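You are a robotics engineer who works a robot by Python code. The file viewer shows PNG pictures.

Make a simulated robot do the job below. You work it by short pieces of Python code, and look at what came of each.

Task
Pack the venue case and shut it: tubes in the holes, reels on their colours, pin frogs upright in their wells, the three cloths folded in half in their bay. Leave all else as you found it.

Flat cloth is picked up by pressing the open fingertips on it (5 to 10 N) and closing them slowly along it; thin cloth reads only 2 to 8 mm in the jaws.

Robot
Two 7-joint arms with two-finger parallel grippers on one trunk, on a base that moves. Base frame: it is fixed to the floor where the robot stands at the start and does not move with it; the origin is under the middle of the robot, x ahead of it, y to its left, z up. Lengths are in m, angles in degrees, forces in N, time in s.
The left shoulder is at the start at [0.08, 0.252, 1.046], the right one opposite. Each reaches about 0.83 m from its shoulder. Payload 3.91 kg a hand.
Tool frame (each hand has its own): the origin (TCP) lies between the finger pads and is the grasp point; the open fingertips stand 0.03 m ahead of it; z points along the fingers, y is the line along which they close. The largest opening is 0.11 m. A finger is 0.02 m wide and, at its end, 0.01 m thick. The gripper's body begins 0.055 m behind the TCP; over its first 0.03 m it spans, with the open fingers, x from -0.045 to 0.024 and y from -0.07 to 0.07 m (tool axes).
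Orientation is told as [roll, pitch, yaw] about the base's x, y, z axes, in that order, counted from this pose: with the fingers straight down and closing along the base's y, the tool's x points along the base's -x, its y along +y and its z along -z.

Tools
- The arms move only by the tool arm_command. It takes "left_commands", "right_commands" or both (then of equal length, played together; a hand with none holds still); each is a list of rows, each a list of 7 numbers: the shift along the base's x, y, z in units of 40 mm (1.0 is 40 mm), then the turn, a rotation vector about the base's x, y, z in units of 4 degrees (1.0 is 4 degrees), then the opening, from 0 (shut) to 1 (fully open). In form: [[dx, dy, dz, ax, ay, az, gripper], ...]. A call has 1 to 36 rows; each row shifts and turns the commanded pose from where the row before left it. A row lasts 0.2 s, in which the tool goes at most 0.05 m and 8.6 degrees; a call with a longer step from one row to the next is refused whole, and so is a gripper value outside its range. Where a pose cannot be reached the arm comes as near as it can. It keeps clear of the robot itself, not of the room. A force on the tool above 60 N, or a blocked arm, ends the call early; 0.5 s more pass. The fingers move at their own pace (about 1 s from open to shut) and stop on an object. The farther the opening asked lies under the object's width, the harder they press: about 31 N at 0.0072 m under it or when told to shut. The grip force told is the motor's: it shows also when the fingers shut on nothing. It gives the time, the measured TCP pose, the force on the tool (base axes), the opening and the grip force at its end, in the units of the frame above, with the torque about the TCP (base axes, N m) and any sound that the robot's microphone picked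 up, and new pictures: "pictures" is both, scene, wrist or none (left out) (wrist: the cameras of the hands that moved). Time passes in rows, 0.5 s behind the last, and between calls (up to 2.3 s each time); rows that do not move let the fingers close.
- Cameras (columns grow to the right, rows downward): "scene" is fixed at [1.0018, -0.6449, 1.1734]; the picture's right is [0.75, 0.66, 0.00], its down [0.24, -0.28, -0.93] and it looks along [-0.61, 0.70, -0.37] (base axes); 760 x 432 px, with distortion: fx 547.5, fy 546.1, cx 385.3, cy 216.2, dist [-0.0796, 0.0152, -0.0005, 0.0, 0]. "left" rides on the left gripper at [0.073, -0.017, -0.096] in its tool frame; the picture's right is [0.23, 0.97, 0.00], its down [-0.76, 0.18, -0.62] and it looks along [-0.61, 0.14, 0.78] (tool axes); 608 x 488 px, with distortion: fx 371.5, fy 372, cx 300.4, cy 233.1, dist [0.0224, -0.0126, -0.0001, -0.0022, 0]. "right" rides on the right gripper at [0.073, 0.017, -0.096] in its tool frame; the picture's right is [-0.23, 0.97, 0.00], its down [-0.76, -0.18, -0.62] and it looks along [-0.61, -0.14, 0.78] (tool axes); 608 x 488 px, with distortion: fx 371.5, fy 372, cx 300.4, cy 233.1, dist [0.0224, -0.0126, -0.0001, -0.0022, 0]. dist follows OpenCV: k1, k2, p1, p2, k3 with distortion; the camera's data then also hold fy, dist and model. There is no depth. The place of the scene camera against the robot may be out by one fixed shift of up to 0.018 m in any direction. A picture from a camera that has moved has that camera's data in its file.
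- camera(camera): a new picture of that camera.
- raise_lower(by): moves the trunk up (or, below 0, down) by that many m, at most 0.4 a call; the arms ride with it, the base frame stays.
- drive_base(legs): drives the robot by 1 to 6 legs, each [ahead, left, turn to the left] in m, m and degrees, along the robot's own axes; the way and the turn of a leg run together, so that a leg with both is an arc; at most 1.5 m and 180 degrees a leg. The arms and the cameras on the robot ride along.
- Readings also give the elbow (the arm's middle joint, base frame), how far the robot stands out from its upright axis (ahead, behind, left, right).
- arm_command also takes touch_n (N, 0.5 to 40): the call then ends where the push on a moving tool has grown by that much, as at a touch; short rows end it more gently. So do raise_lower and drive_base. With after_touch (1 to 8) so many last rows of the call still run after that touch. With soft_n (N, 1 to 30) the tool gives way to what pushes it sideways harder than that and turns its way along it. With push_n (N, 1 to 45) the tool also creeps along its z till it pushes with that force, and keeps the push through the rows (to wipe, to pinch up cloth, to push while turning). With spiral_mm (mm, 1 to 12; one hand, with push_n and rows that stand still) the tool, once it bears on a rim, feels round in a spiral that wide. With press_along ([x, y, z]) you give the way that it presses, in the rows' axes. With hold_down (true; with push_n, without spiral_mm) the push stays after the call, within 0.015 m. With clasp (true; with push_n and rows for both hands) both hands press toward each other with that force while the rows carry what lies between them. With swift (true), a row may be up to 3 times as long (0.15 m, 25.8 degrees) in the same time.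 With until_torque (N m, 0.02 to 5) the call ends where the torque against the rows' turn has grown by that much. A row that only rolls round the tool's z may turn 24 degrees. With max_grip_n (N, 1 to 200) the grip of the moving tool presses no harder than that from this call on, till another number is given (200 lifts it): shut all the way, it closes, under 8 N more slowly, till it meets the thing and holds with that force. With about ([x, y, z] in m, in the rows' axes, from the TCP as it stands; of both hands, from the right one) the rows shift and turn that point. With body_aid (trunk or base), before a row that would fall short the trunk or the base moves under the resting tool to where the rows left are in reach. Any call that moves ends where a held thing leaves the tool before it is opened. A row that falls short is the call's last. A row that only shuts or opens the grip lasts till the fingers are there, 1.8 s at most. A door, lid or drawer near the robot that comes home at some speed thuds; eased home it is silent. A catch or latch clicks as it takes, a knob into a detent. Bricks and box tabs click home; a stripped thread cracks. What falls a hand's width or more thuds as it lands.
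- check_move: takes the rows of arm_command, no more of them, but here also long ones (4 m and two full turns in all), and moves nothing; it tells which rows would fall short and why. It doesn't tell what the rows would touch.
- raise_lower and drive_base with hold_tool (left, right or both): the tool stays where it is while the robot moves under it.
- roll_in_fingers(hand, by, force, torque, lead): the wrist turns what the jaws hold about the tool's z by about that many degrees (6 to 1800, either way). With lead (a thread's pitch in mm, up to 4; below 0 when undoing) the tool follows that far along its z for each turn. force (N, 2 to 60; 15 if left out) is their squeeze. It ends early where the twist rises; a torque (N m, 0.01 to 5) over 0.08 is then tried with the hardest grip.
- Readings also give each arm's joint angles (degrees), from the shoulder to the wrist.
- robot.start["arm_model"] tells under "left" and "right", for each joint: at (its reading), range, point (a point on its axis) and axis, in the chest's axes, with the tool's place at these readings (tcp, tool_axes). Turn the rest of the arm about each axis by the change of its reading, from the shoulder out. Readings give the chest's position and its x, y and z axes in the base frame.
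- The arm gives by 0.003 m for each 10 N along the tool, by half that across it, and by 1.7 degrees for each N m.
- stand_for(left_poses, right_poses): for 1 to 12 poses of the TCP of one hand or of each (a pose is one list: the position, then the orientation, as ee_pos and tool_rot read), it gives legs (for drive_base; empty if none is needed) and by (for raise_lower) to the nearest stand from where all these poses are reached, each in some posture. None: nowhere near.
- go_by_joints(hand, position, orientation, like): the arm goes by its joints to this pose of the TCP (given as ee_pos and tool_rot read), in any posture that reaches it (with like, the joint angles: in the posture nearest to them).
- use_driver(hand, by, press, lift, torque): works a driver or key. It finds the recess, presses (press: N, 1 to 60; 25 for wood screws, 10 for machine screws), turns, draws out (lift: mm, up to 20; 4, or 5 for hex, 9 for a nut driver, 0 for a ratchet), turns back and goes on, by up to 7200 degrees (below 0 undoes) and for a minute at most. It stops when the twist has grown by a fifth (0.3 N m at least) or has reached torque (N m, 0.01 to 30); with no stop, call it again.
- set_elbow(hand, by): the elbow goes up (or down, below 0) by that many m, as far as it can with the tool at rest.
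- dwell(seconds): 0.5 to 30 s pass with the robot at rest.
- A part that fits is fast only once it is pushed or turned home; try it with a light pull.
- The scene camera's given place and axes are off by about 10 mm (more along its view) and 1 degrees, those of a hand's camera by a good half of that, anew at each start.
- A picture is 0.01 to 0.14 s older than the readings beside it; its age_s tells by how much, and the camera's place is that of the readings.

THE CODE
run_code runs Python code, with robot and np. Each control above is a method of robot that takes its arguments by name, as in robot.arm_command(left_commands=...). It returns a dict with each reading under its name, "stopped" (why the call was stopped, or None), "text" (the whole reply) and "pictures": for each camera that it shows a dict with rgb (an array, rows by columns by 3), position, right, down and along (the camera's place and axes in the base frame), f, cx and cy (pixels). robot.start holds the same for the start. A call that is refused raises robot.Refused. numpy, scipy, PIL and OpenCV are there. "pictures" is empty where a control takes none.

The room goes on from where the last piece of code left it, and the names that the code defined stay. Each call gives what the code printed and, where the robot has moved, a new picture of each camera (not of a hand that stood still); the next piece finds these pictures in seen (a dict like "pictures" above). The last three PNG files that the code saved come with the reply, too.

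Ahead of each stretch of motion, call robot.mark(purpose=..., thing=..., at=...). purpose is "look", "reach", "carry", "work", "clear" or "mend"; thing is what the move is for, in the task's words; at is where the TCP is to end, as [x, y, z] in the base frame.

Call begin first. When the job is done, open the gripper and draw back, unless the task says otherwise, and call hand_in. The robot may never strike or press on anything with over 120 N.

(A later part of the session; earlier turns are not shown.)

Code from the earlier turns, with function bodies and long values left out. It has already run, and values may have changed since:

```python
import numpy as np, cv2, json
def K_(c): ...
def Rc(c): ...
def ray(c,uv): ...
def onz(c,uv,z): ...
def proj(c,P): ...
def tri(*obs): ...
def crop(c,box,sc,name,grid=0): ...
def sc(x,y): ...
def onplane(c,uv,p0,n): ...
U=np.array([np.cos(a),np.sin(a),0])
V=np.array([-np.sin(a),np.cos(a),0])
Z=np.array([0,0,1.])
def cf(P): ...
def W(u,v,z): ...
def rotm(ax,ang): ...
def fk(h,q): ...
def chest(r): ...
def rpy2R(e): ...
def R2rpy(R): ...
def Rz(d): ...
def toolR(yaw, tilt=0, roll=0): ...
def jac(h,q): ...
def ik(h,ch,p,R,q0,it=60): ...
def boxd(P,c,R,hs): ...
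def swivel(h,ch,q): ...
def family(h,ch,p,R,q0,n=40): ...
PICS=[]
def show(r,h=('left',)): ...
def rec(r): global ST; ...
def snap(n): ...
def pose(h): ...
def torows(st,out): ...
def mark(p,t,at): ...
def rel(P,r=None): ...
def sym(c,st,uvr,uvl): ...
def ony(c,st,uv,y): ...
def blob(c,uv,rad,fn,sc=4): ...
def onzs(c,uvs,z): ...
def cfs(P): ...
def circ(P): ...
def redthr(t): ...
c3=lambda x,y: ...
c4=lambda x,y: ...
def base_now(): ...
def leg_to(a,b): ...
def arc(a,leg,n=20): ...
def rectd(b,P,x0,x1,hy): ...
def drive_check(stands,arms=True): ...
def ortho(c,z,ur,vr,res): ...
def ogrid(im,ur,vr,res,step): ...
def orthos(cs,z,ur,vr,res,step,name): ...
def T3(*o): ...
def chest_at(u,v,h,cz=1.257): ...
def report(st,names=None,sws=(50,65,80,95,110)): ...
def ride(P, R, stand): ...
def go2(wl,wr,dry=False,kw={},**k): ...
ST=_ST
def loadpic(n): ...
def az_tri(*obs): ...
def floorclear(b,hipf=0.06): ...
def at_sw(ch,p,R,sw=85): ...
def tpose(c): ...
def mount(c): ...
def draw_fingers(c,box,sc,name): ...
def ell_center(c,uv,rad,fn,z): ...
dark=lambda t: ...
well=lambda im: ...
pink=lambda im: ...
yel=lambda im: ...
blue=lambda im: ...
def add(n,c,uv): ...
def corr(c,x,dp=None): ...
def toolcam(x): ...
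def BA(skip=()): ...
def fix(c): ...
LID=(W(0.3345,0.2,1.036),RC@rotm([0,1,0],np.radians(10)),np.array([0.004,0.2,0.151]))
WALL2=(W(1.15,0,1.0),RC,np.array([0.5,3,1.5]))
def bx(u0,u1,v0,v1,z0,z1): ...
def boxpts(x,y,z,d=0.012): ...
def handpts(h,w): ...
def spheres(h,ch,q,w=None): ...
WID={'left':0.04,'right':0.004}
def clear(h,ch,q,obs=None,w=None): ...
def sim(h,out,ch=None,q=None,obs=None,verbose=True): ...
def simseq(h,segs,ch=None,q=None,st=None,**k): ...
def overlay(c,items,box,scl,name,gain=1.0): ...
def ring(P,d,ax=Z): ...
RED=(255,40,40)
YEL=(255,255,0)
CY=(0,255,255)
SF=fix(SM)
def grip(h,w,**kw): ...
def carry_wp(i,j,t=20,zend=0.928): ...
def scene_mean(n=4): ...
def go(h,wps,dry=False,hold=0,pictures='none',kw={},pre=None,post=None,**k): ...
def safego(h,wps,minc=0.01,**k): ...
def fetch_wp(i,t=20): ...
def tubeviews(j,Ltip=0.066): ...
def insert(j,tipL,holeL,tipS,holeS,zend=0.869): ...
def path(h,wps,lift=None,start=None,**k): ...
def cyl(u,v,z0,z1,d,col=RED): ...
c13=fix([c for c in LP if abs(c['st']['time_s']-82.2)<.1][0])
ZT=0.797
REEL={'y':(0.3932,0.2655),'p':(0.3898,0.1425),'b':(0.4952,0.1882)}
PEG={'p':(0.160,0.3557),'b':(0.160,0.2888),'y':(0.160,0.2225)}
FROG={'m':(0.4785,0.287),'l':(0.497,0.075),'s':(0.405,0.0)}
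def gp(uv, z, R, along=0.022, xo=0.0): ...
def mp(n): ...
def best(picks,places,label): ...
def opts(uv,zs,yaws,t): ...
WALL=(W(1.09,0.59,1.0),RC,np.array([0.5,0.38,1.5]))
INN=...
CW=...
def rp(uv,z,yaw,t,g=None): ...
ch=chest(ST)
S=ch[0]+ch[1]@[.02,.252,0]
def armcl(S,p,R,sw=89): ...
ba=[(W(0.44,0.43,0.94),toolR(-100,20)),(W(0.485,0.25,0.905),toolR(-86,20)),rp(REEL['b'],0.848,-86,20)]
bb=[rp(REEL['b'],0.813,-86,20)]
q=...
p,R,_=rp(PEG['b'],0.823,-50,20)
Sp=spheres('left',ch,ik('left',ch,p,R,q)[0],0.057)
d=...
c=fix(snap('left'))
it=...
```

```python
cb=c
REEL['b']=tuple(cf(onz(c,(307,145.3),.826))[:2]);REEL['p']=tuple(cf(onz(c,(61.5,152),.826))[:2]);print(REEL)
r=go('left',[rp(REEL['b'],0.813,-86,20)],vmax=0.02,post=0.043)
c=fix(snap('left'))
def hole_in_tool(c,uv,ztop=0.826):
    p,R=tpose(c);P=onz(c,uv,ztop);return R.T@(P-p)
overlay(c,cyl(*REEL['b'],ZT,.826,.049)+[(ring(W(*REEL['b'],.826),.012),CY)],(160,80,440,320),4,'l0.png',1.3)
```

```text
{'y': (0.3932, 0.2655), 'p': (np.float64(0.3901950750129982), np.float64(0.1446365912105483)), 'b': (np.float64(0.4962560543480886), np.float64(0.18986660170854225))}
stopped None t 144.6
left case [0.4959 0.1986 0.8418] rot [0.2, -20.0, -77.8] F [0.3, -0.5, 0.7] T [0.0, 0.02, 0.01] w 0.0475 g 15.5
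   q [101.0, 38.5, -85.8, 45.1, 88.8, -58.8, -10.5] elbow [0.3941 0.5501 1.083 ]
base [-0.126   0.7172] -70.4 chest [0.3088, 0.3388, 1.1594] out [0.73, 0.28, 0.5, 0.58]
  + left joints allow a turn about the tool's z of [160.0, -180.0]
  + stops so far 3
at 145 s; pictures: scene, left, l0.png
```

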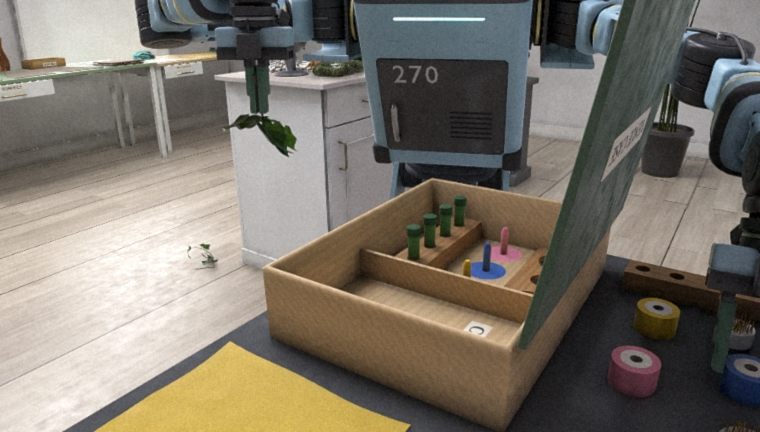

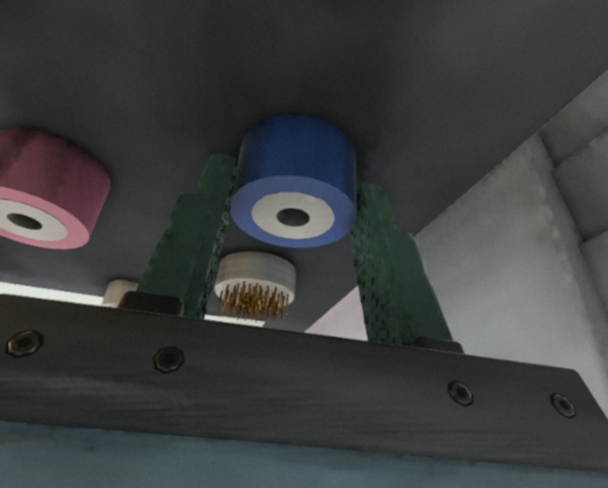

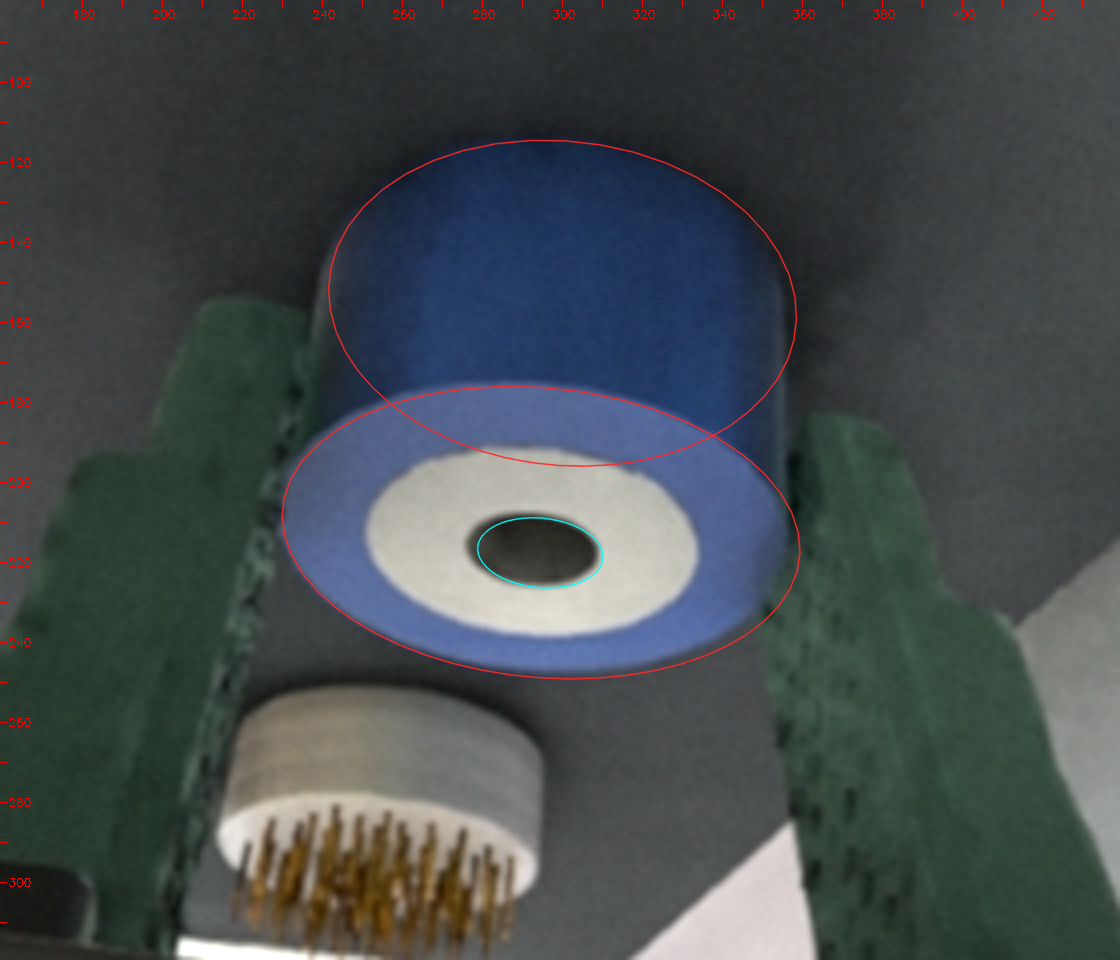

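```python
HT=hole_in_tool(c,(292.7,216.6));AX=pose('left')[1].T@Z;print(HT,AX)
def held(uv,ztop,yaw,t,g=None): R=toolR(yaw,t);return (W(uv[0],uv[1],ztop)-R@HT,R,g)
Q2=(-0.120,0.7215,-61.5)
mark('carry','reels',held(PEG['b'],0.834,-62,20)[0])
r=safego('left',[(W(0.485,0.24,0.91),toolR(-86,20)),(W(0.425,0.385,0.955),toolR(-90,20))],blend=0.03,lift=[0.012])
WID['left']=0.048;legs=drive_check([Q2])
```

```text
[-0.0021 -0.0011  0.0176] [-0.342   0.0033 -0.9397]
sim ok True lid,case,tab,wall,other [0.01  0.095 0.025 0.024 0.145 0.398] at [8 8 0 0 0 8] of 9 q [110.  78. -87. 110.  83. -69.  14.] sw 90
9 rows every row is in reach
Traceback (most recent call last):
  File "code80", line 6, in <module>
    r=safego('left',[(W(0.485,0.24,0.91),toolR(-86,20)),(W(0.425,0.385,0.955),toolR(-90,20))],blend=0.03,lift=[0.012])
  File "code60", line 14, in safego
    if not ok or m.min()<minc: raise RuntimeError('not clear %s'%m)
                               ^^^^^^^^^^^^^^^^^^^^^^^^^^^^^^^^^^^^
RuntimeError: not clear [0.0098 0.0954 0.0251 0.0238 0.1446 0.3984]
at 145 s; pictures: scene
```

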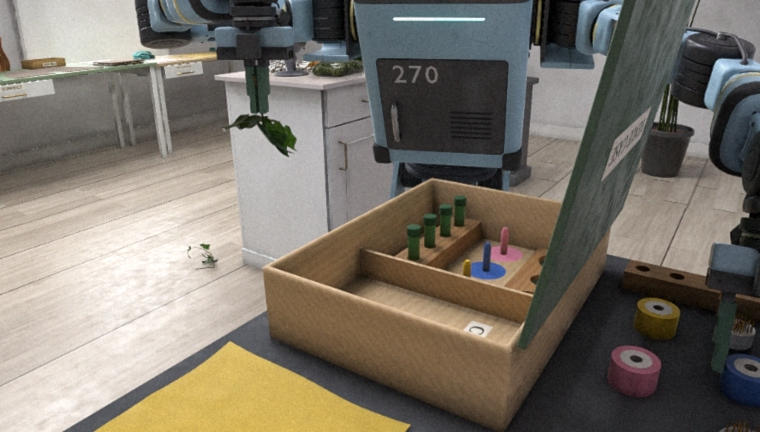

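```python
r=safego('left',[(W(0.485,0.24,0.91),toolR(-86,20)),(W(0.44,0.41,0.955),toolR(-90,20))],blend=0.03,lift=[0.012])
WID['left']=0.048;legs=drive_check([Q2])
ch2=chest_at(*Q2,1.1594);P2,R2_=pose('left');a=base_now();T_=Rz(Q2[2]-a[2]);st=(W(Q2[0],Q2[1],0)+T_@(P2-W(a[0],a[1],0)),T_@R2_);print(cf(st[0]))
def topeg(k,yw,t=20): return [(W(0.34,0.49,0.962),toolR(-76,t)),(W(0.21,0.43,0.965),toolR(yw-5,t)),held((PEG[k][0]+0.002,PEG[k][1]+0.02),0.94,yw,t),held(PEG[k],0.886,yw,t)]
simseq('left',[topeg('b',-60),[held(PEG['b'],0.834,-60,20,0.52)]],ch=ch2,st=st,blend=0.03)
```

```text
sim ok True lid,case,tab,wall,other [0.031 0.11  0.025 0.024 0.145 0.412] at [7 8 0 0 0 8] of 9 q [109.  82. -86. 112.  85. -68.  10.] sw 89
9 rows every row is in reach
stopped None t 146.9
left case [0.4395 0.4094 0.954 ] rot [-0.2, -19.9, -81.3] F [0.4, 0.0, -0.2] T [0.0, 0.04, -0.01] w 0.0475 g 17.6
   q [106.9, 82.1, -83.8, 111.5, 84.6, -68.7, 10.6] elbow [0.462  0.7816 1.1432]
base [-0.126   0.7172] -70.4 chest [0.3088, 0.3388, 1.1594] out [0.51, 0.28, 0.64, 0.58]
  + left joints allow a turn about the tool's z of [180.0, -160.0]
  + stops so far 3
[-0.001  0.007  8.9  ] ivy,leg,edge [0.294 0.297 0.202]  left [0.032 0.107 0.1   0.033 0.169 0.409] right [0.397 0.171 0.226 0.652 0.213 0.311]
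[0.4863 0.5049 0.954 ]
sim ok True lid,case,tab,wall,other [0.043 0.04  0.073 0.053 0.032 0.191] at [13  9 13  0 13 13] of 14 q [103.  20. -91. 101.  61. -85.  84.] sw 94
sim ok True lid,case,tab,wall,other [0.042 0.009 0.021 0.181 0.011 0.148] at [2 2 2 0 2 2] of 3 q [ 99.  19. -94.  98.  56. -81.  84.] sw 94
at 147 s; pictures: scene, left
```

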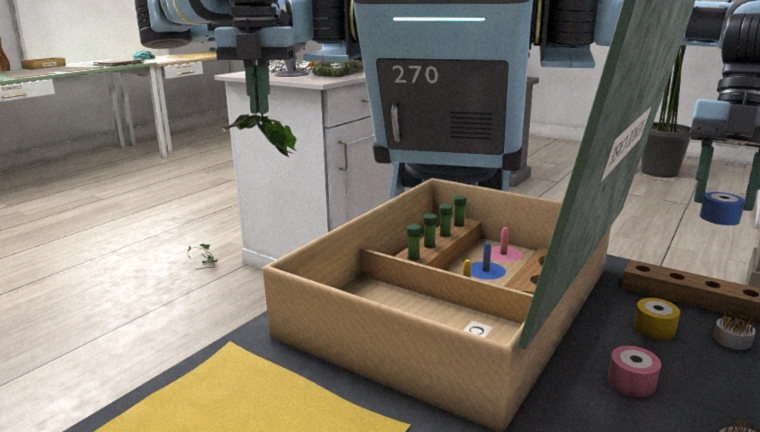

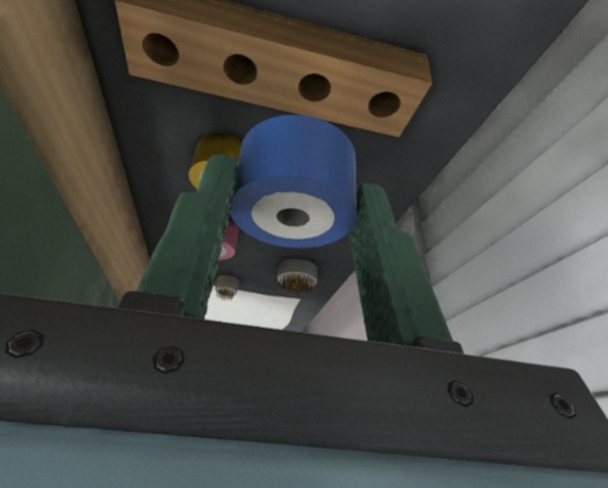

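```python
r=rec(robot.drive_base(legs=legs));show(r,('left',))
r=safego('left',topeg('b',-55),blend=0.03)
def pegviews(k,H=0.029):
    p,R=pose('left');top=p+R@HT;ax=R@AX
    it=[(ring(W(*PEG[k],0.8035),0.057),YEL),(ring(W(*PEG[k],0.8035),0.009),YEL),(ring(W(*PEG[k],0.847),0.006),YEL),(ring(top,0.012,ax),RED),(ring(top,0.049,ax),RED),(ring(top-ax*H,0.049,ax),RED)]
    overlay(fix(snap('left')),it,(190,0,430,270),4,'l0.png',1.2)
    uv=proj(SF,W(*PEG[k],0.85))[0].astype(int)
    overlay(scene_mean(4),it,(uv[0]-35,uv[1]-40,uv[0]+35,uv[1]+40),11,'s1.png',1.3)
    print('reel axis at peg tip',cf(top-ax*(top[2]-0.847)/ax[2]),'peg',PEG[k],'axis',ax)
pegviews('b')
```

```text
stopped None t 148.2
left case [0.486  0.5045 0.954 ] rot [-0.2, -19.9, -72.4] F [-0.2, 0.0, -0.8] T [-0.03, -0.04, 0.02] w 0.0475 g 18.4
   q [106.9, 82.0, -83.8, 111.4, 84.6, -68.7, 10.6] elbow [0.4508 0.8762 1.1428]
base [-0.1182  0.7216] -61.6 chest [0.32, 0.3476, 1.1594] out [0.51, 0.29, 0.64, 0.58]
  + stops so far 3
sim ok True lid,case,tab,wall,other [0.036 0.04  0.073 0.053 0.032 0.193] at [13  9 13  0 13 13] of 14 q [105.  20. -90. 104.  60. -89.  91.] sw 95
14 rows every row is in reach
stopped None t 151.5
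left case [0.1565 0.2965 0.9016] rot [-0.3, -19.8, -46.4] F [-0.5, -0.1, -0.6] T [0.01, -0.08, 0.05] w 0.0475 g 18.5
   q [104.7, 20.1, -89.5, 103.9, 59.5, -89.2, 90.6] elbow [0.3562 0.5486 1.0889]
base [-0.1181  0.7216] -61.5 chest [0.3199, 0.3472, 1.1585] out [0.53, 0.29, 0.39, 0.58]
  + left joints allow a turn about the tool's z of [270.0, -110.0]
  + stops so far 3
reel axis at peg tip [0.1598 0.2892 0.847 ] peg (0.16, 0.2888) axis [0.0084 0.0031 1.    ]
at 151 s; pictures: scene, right, left, l0.png, s1.png
```

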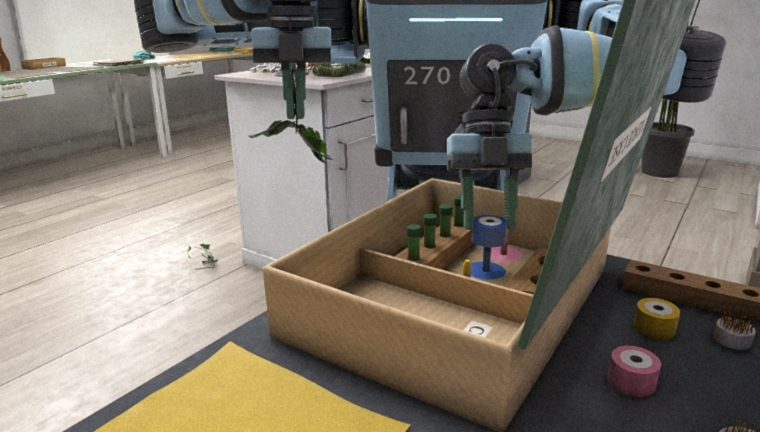

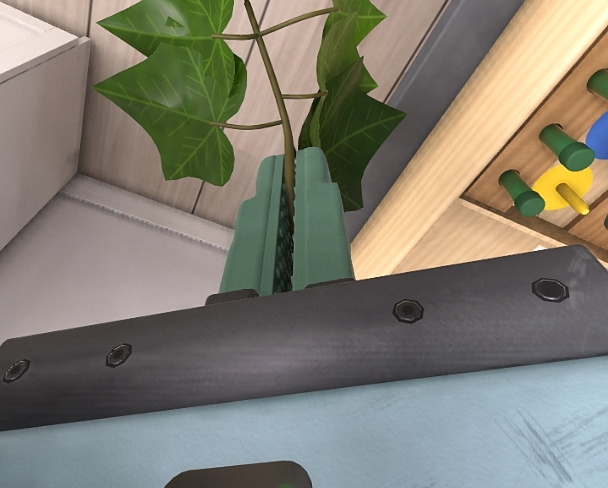

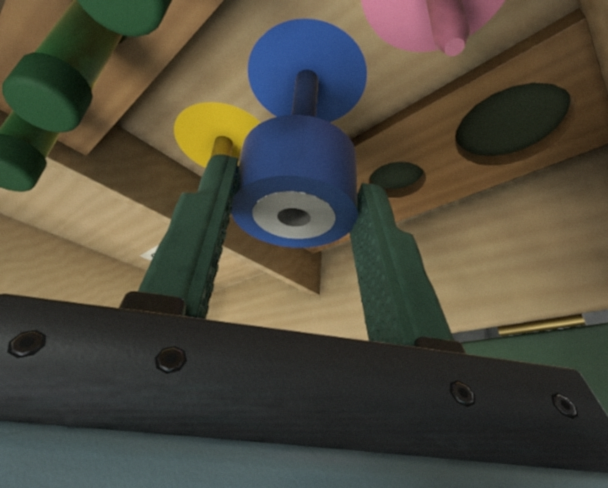

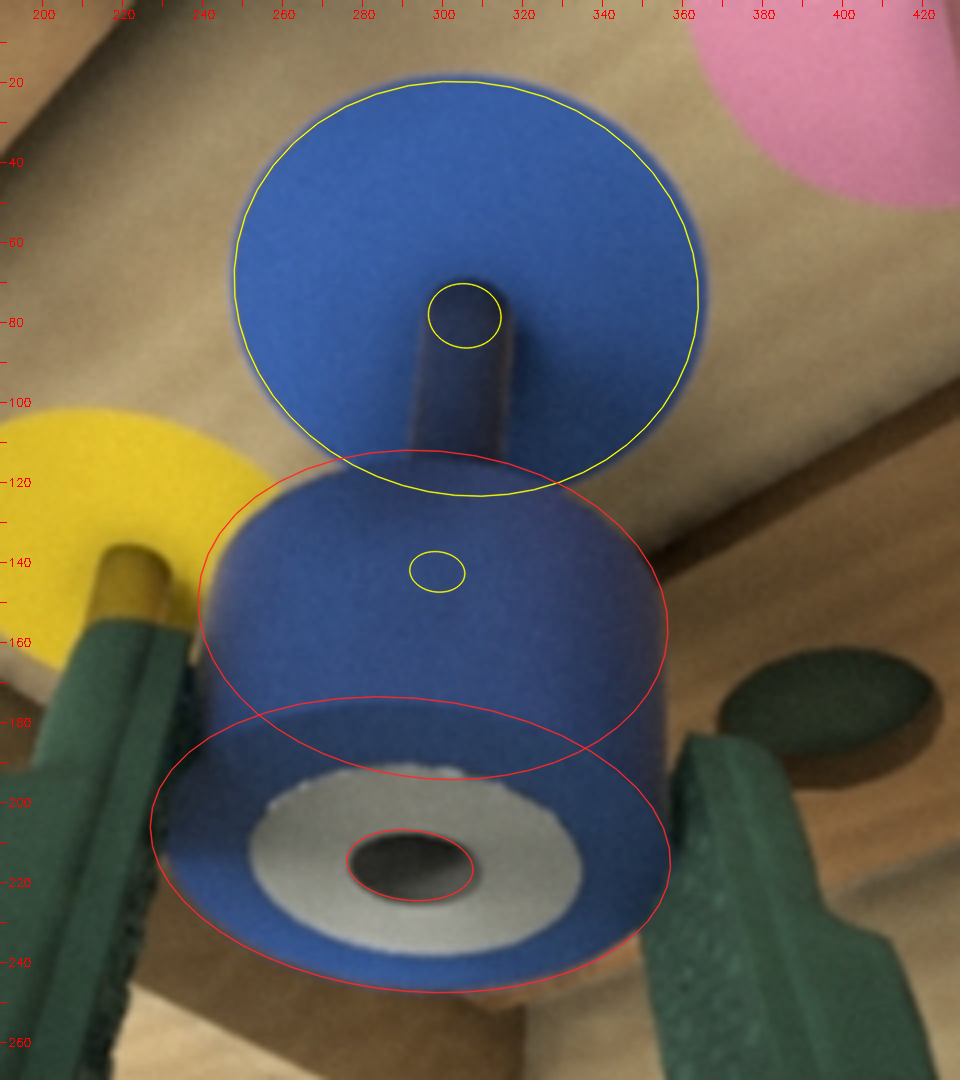

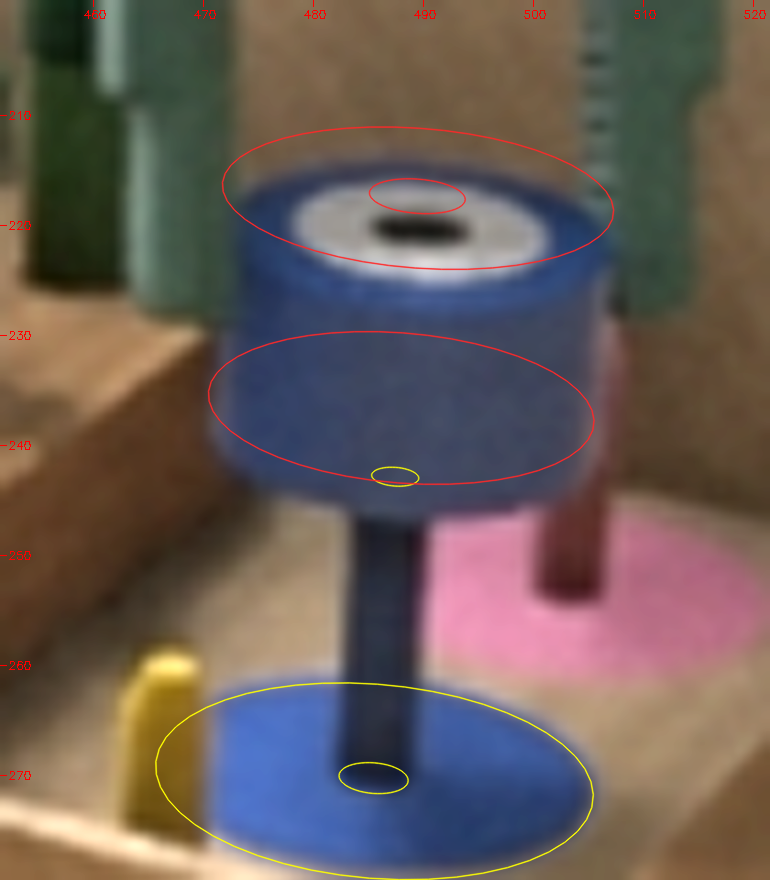

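```python
c=fix(PICS[-1]);p,R=pose('left')
print('hole',T3((c,(293,216.3)),(SF,(489.8,220.5))),'pred',cf(p+R@HT))
print('peg base',T3((c,(306.5,77.5)),(SF,(485.7,269.8))),'pink tip',T3((c,(454.5,46)),(SF,(505,227.3))))
def fingerlines(h):
    p,R=pose(h);w=ST[h+'_grip_width']+0.001;L=[]
    for sg in(1,-1):
        L.append((p+np.array([[.01,sg*w/2,.03],[-.01,sg*w/2,.03],[-.01,sg*(w/2+.01),.03],[.01,sg*(w/2+.01),.03],[.01,sg*w/2,.03]])@R.T,CY))
        L.append((p+np.array([[-.01,sg*w/2,.03],[-.01,sg*w/2,-.03]])@R.T,CY))
    return L
overlay(scene_mean(4),fingerlines('left'),(450,180,530,260),11,'s1.png',1.4)
overlay(c,fingerlines('left'),(170,120,430,300),4,'l0.png',1.4)
```

```text
hole (array([0.1628, 0.2862, 0.8828]), [0.0006, 0.0006]) pred [0.1601 0.2893 0.8858]
peg base (array([0.1598, 0.2897, 0.8037]), [0.0001, 0.0001]) pink tip (array([0.1598, 0.3571, 0.8472]), [0.0005, 0.0005])
at 151 s; pictures: s1.png, l0.png
```

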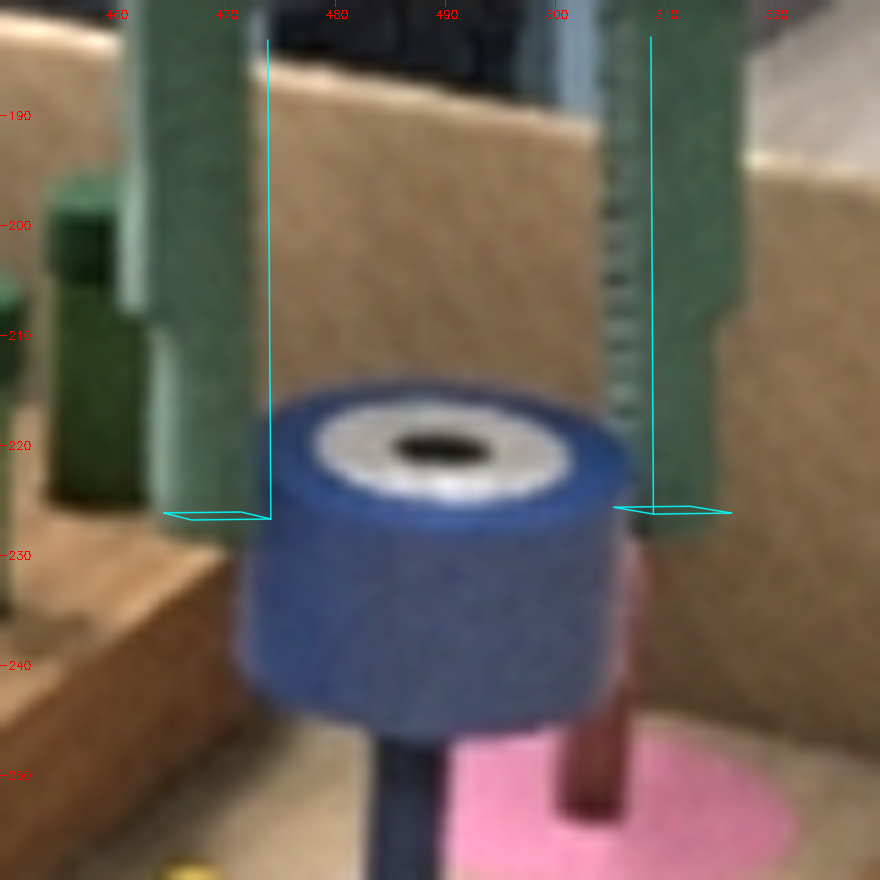

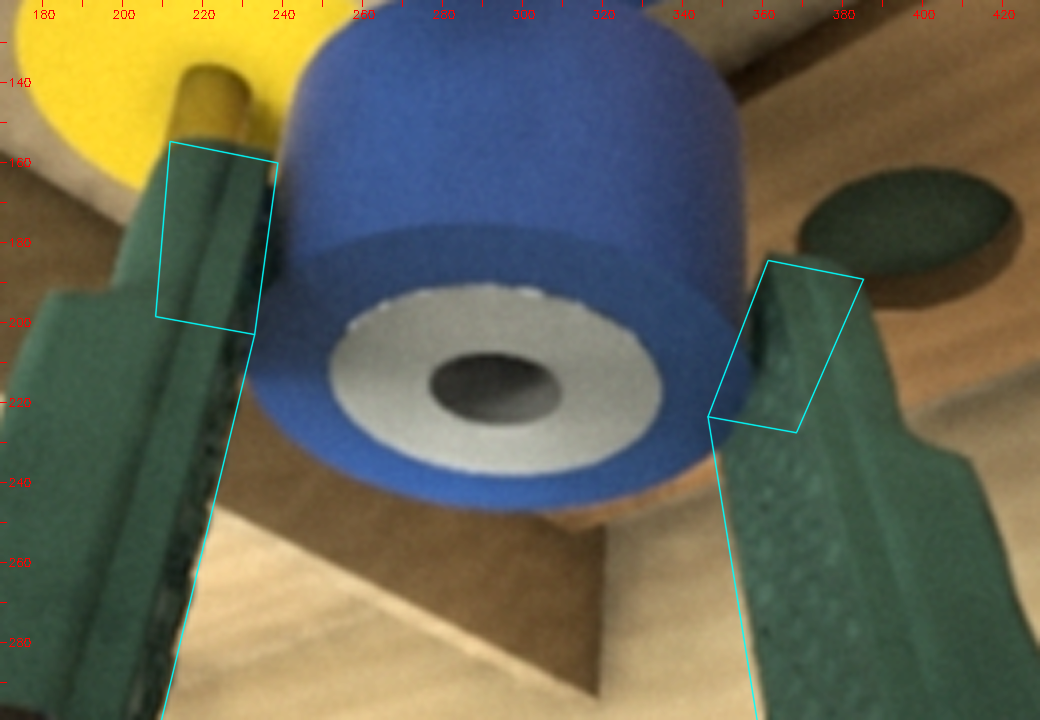

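```python
def lower(d,dz0,dz1,touch=3,h='left'):
    p,R=pose(h);p1=p+d[0]*U+d[1]*V
    return go(h,[(p1-Z*dz0,R),(p1-Z*dz1,R)],vmax=0.008,blend=0.002,ease=False,kw=dict(touch_n=touch))
r=lower((-0.0027,0.0031),0.002,0.053)
cs=scene_mean(3);crop(cs,(440,200,540,300),8,'s1.png',10)
```

```text
stopped stopped in row 7 (left hand): the force on the tool changed by as much as was asked; the commanded pose now lies on the row's line, as far along as the tool got t 154.4
left case [0.1536 0.2998 0.852 ] rot [-0.2, -20.0, -46.4] F [-0.2, 0.3, 0.7] T [0.03, -0.02, 0.02] w 0.0475 g 18.3
   q [100.2, 19.4, -93.0, 101.9, 54.2, -85.4, 91.7] elbow [0.3497 0.5518 1.064 ]
base [-0.1181  0.7216] -61.5 chest [0.3199, 0.3475, 1.1596] out [0.53, 0.28, 0.39, 0.58]
  + left joints allow a turn about the tool's z of [280.0, -140.0]
  + stops so far 3
  + stopped in row 7 (left hand) the force on the tool changed by as much as was asked; the commanded pose now lies on the row's line, as far along as the tool got
at 154 s; pictures: scene, left, s1.png
```

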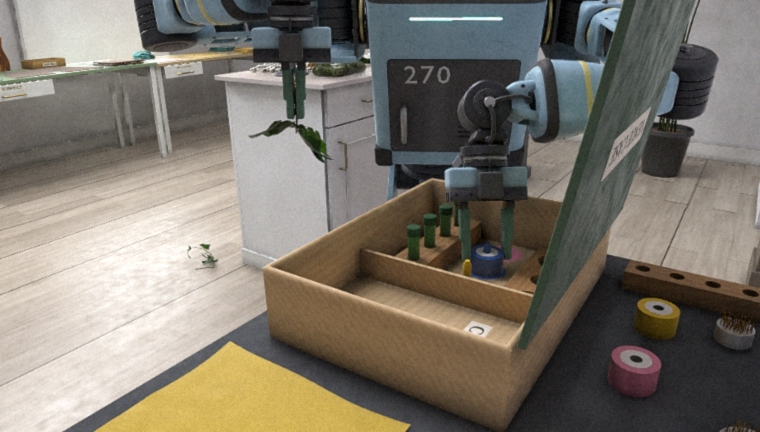

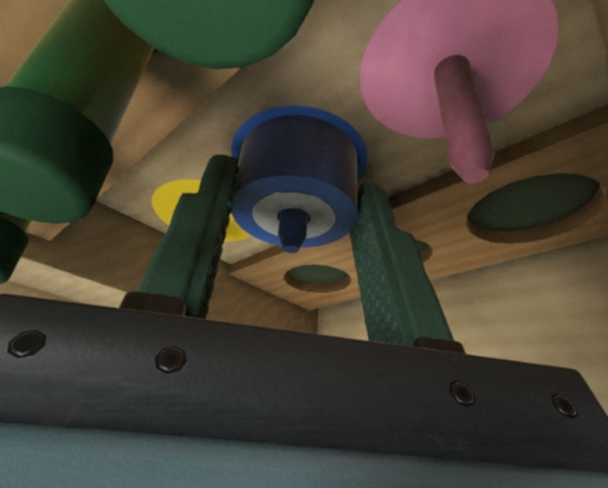

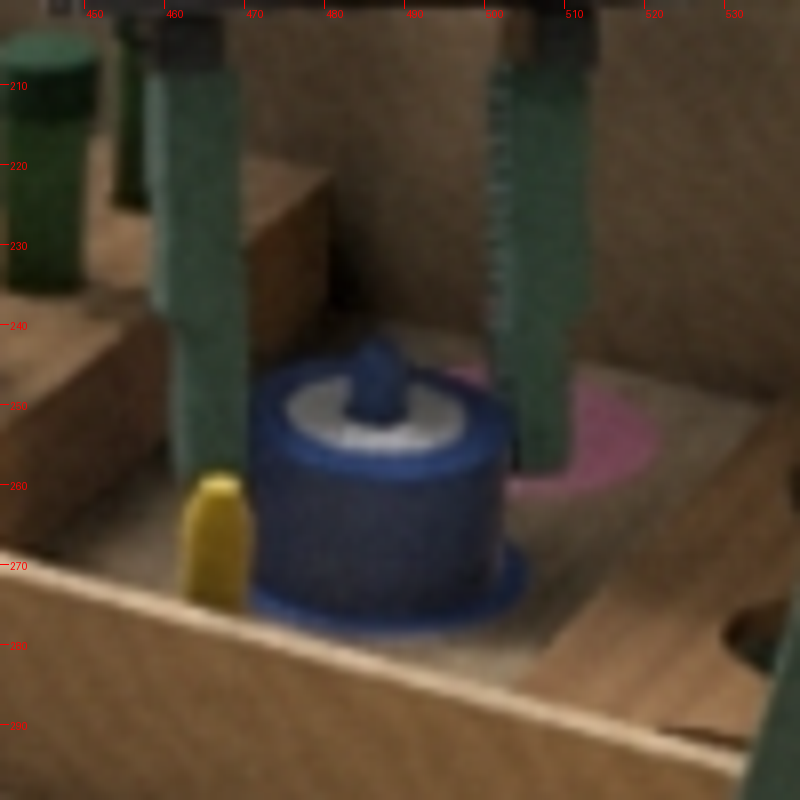

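```python
ZT=0.7937;ZR=0.8237
REEL['p']=tuple(cf(onz(cb,(61.5,152),ZR))[:2]);print(REEL['p'],cf(onz(SF,(635.7,358.4),ZR)),cf(onz(c13,(42,98),ZR)),cf(onz(SF,(658,307.3),ZR)))
REEL['y']=(0.3935,0.265)
p,R=pose('left');pc=cf(p)
ya=[(p+Z*0.06,R),(W(0.20,0.41,0.95),toolR(-68,20)),(W(0.33,0.49,0.95),toolR(-100,20)),(W(0.425,0.42,0.935),toolR(-145,20),0.6),(W(0.415,0.31,0.90),toolR(-155,20)),rp(REEL['y'],0.846,-155,20)]
yb=[rp(REEL['y'],0.8107,-155,20)]
ok,m=go('left',ya,pre=0.058,blend=0.03,dry=True,lift=[0.012])
q,st=simseq('left',[ya,yb],blend=0.03)
```

```text
(np.float64(0.3886070931518623), np.float64(0.141445253528988)) [0.3891 0.1472 0.8237] [0.3933 0.2625 0.8237] [0.3933 0.2706 0.8237]
sim ok True lid,case,tab,wall,other [0.034 0.019 0.035 0.051 0.016 0.159] at [ 7  4  0 16  0  0] of 22 q [104.  31. -86.  53. 103. -77. -75.] sw 92
23 rows every row is in reach
sim ok True lid,case,tab,wall,other [0.037 0.017 0.04  0.051 0.024 0.167] at [ 0  3 19 16  0  0] of 22 q [104.  31. -86.  53. 103. -77. -75.] sw 92
sim ok True lid,case,tab,wall,other [0.045 0.061 0.011 0.072 0.085 0.354] at [0 2 2 0 2 2] of 3 q [101.  29. -86.  49. 103. -74. -77.] sw 92
at 154 s; pictures: scene
```

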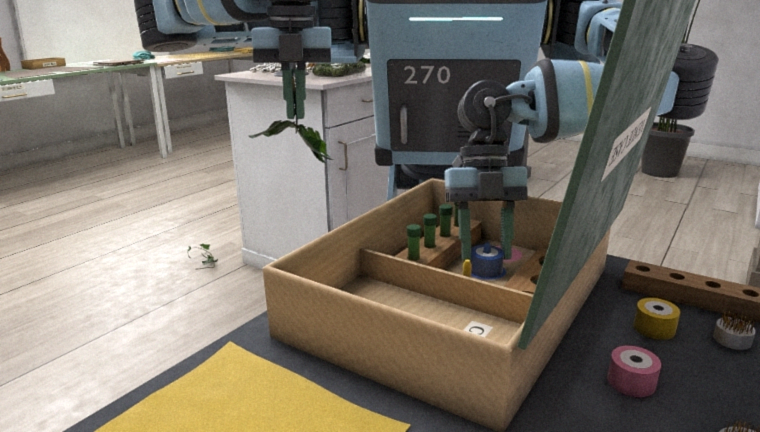

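```python
mark('reach','reels',yb[0][0])
r=go('left',ya,pre=0.058,blend=0.03,lift=[0.012])
c=cy=fix(snap('left'))
def reelhole(c,guess,rad=24):
    P=blob(c,guess,rad,lambda im:im.mean(2)<0.62*np.percentile(im.mean(2),85));e=cv2.fitEllipse((P*16).astype(np.float32));return np.array(e[0])/16,np.array(e[1])/16
g=proj(c,W(*REEL['y'],ZR))[0];uvh,sz=reelhole(c,g);print(g,uvh,sz,cf(onz(c,uvh,ZR)),T3((c,uvh),(SF,(658,307.3))))
overlay(c,cyl(*REEL['y'],ZT,ZR,.0495)+[(ring(W(*REEL['y'],ZR),.012),CY)]+cyl(*REEL['p'],ZT,ZR,.0495),(150,20,608,300),3,'l0.png',1.4)
```

```text
stopped None t 159.6
left case [0.4007 0.2678 0.8744] rot [0.2, -20.2, -146.4] F [0.2, 0.0, 0.4] T [-0.01, 0.01, -0.01] w 0.0663 g 0.1
   q [103.6, 30.7, -84.5, 53.0, 101.7, -77.3, -74.5] elbow [0.397  0.5962 1.0919]
base [-0.1181  0.7216] -61.5 chest [0.3199, 0.3472, 1.1594] out [0.71, 0.28, 0.46, 0.58]
  + left joints allow a turn about the tool's z of [90.0, -250.0]
  + stops so far 3
[301.7551 146.0735] [296.0396 146.079 ] [20.9644 30.0401] [0.3919 0.2668 0.8237] (array([0.3934, 0.2677, 0.8253]), [0.0001, 0.0001])
at 160 s; pictures: scene, left, l0.png
```

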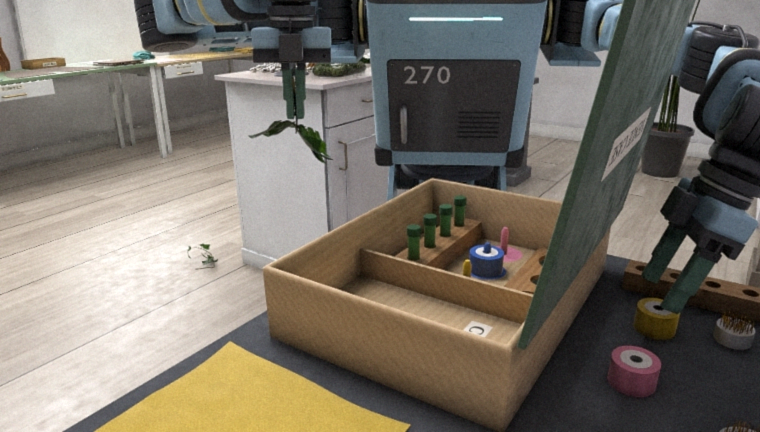

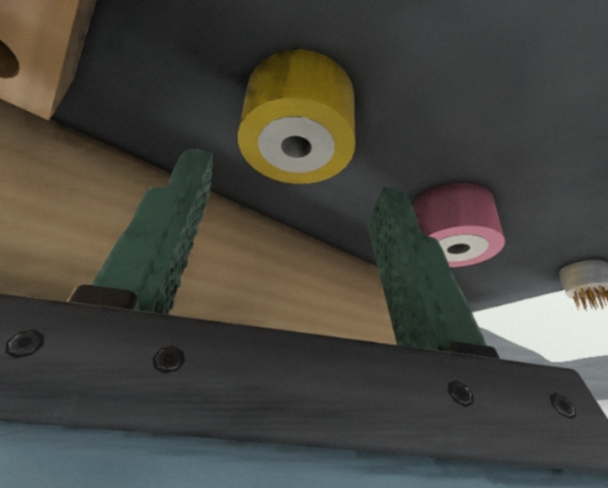

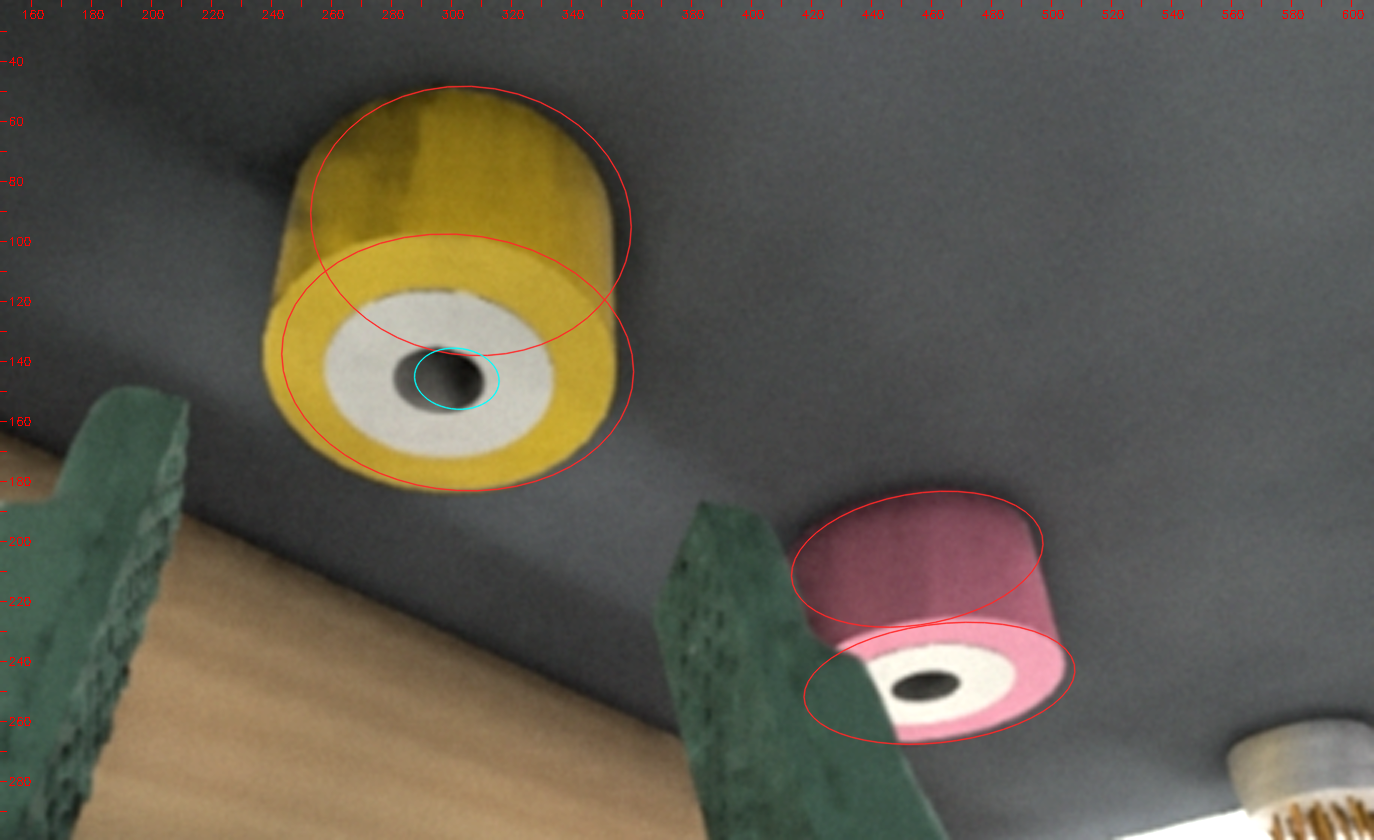

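```python
REEL['y']=(0.3922,0.267)
r=go('left',[rp(REEL['y'],0.811,-155,20)],vmax=0.02,post=0.043)
assert 0.045<r['left_grip_width']<0.05
c=fix(snap('left'));uvh,sz=reelhole(c,proj(c,W(*REEL['y'],ZR))[0]);HT=hole_in_tool(c,uvh,ZR);AX=pose('left')[1].T@Z;print(uvh,sz,HT,AX)
yc=[(W(0.415,0.31,0.915),toolR(-155,20)),(W(0.425,0.43,0.955),toolR(-135,20)),(W(0.34,0.495,0.962),toolR(-95,20)),(W(0.21,0.43,0.965),toolR(-68,20)),held((PEG['y'][0]+0.002,PEG['y'][1]+0.03),0.94,-64,20),held(PEG['y'],0.888,-64,20)]
mark('carry','reels',held(PEG['y'],0.834,-64,20)[0])
q,st=simseq('left',[yc,[held(PEG['y'],0.834,-64,20,0.52)]],blend=0.03)
r=safego('left',yc,blend=0.03,lift=[0.012],minc=0.018)
pegviews('y',0.030)
```

```text
stopped None t 161.7
left case [0.3995 0.2709 0.8402] rot [0.2, -19.6, -146.4] F [0.2, 0.1, 0.2] T [-0.03, 0.02, -0.01] w 0.048 g 18.0
   q [100.4, 29.8, -84.4, 51.3, 100.3, -74.8, -76.0] elbow [0.3915 0.5949 1.075 ]
base [-0.1181  0.7216] -61.5 chest [0.3199, 0.3474, 1.1594] out [0.7, 0.28, 0.46, 0.58]
  + left joints allow a turn about the tool's z of [90.0, -250.0]
  + stops so far 3
[294.8505 215.2732] [18.9492 32.7548] [-0.0031 -0.0003  0.0186] [-0.3355  0.0033 -0.9421]
sim ok True lid,case,tab,wall,other [0.023 0.042 0.03  0.053 0.031 0.214] at [22 16  0  4 22 22] of 23 q [106.  14. -90.  88.  62. -82.  74.] sw 95
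sim ok True lid,case,tab,wall,other [0.023 0.051 0.022 0.204 0.011 0.166] at [0 2 2 0 2 2] of 3 q [102.  13. -93.  85.  58. -77.  74.] sw 95
sim ok True lid,case,tab,wall,other [0.023 0.042 0.023 0.053 0.031 0.214] at [23 17  0  5 23 23] of 24 q [106.  14. -90.  88.  62. -82.  74.] sw 95
24 rows every row is in reach
stopped None t 166.9
left case [0.1559 0.2302 0.9051] rot [-0.3, -20.2, -55.9] F [-0.6, 0.1, -0.2] T [0.0, -0.07, 0.03] w 0.048 g 18.2
   q [106.7, 13.8, -90.4, 88.2, 62.5, -81.0, 73.6] elbow [0.3295 0.5247 1.1021]
base [-0.1181  0.7216] -61.5 chest [0.3197, 0.3474, 1.1607] out [0.59, 0.28, 0.36, 0.58]
  + left joints allow a turn about the tool's z of [250.0, -140.0]
  + stops so far 3
reel axis at peg tip [0.1595 0.221  0.847 ] peg (0.16, 0.2225) axis [0.0009 0.0133 0.9999]
at 167 s; pictures: scene, left, l0.png, s1.png
```

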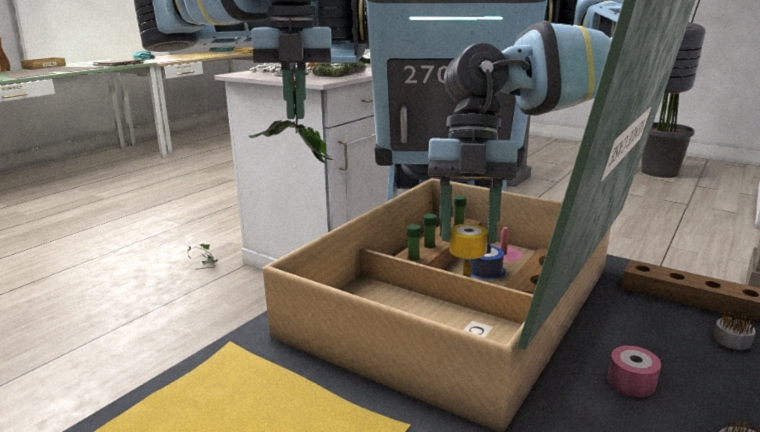

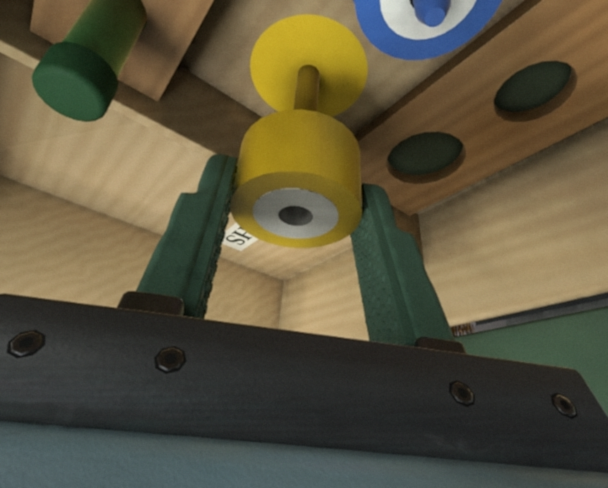

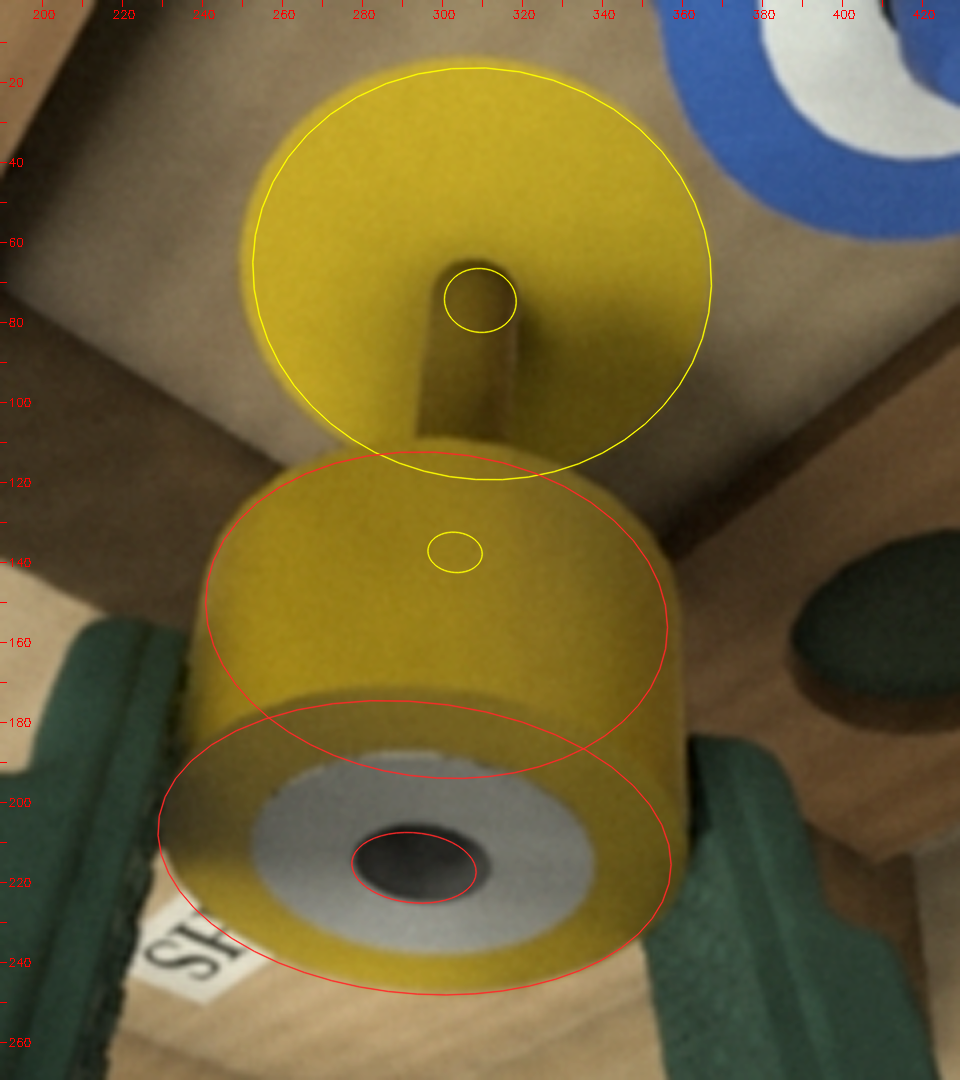

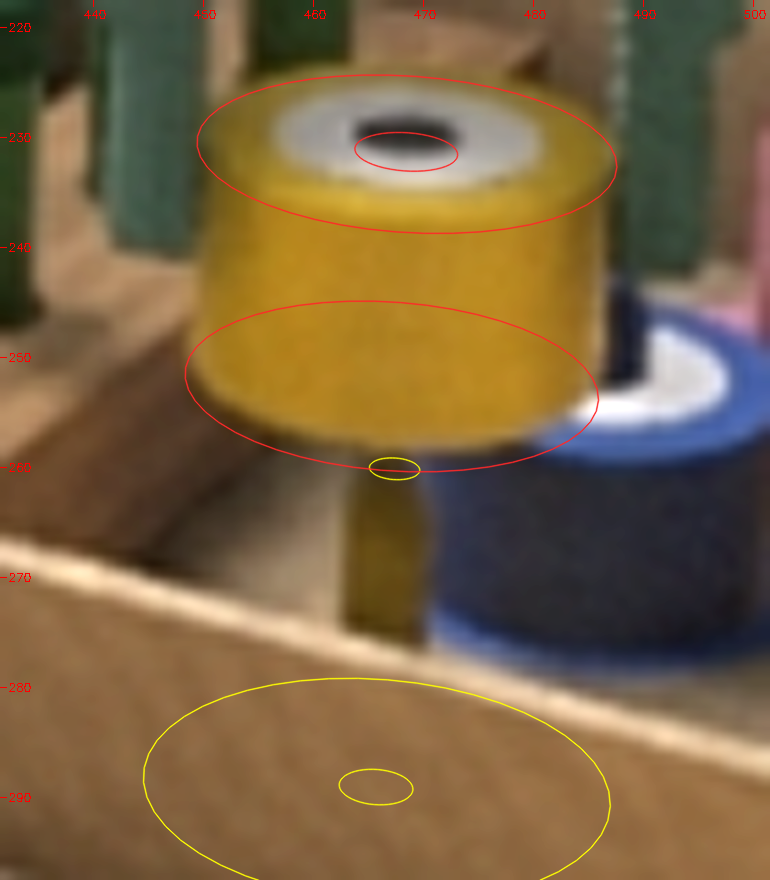

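```python
c=fix(PICS[-1]);h_=T3((c,(295,215.2)),(SF,(468.5,229.9)));pg_=cf(onz(c,(308,73.3),0.8037));print(h_,pg_)
d=pg_[:2]-h_[0][:2];print(d)
assert np.abs(d).max()<0.005
r=lower(d,0.003,h_[0][2]-0.8337+0.004)
cs=scene_mean(3);crop(cs,(430,200,530,300),8,'s1.png',10)
```

```text
(array([0.1587, 0.224 , 0.8896]), [0.0002, 0.0002]) [0.1588 0.2228 0.8037]
[ 0.0002 -0.0012]
stopped stopped in row 8 (left hand): the force on the tool changed by as much as was asked; the commanded pose now lies on the row's line, as far along as the tool got t 170.0
left case [0.1569 0.2289 0.849 ] rot [-0.3, -20.1, -55.9] F [-0.5, 0.0, 0.1] T [0.01, -0.04, 0.03] w 0.048 g 18.4
   q [102.4, 12.8, -93.7, 84.8, 58.5, -75.9, 73.9] elbow [0.3223 0.5245 1.074 ]
base [-0.1181  0.7216] -61.5 chest [0.32, 0.3471, 1.1594] out [0.59, 0.29, 0.36, 0.58]
  + left joints allow a turn about the tool's z of [250.0, -140.0]
  + stops so far 3
  + stopped in row 8 (left hand) the force on the tool changed by as much as was asked; the commanded pose now lies on the row's line, as far along as the tool got
at 170 s; pictures: scene, left, s1.png
```

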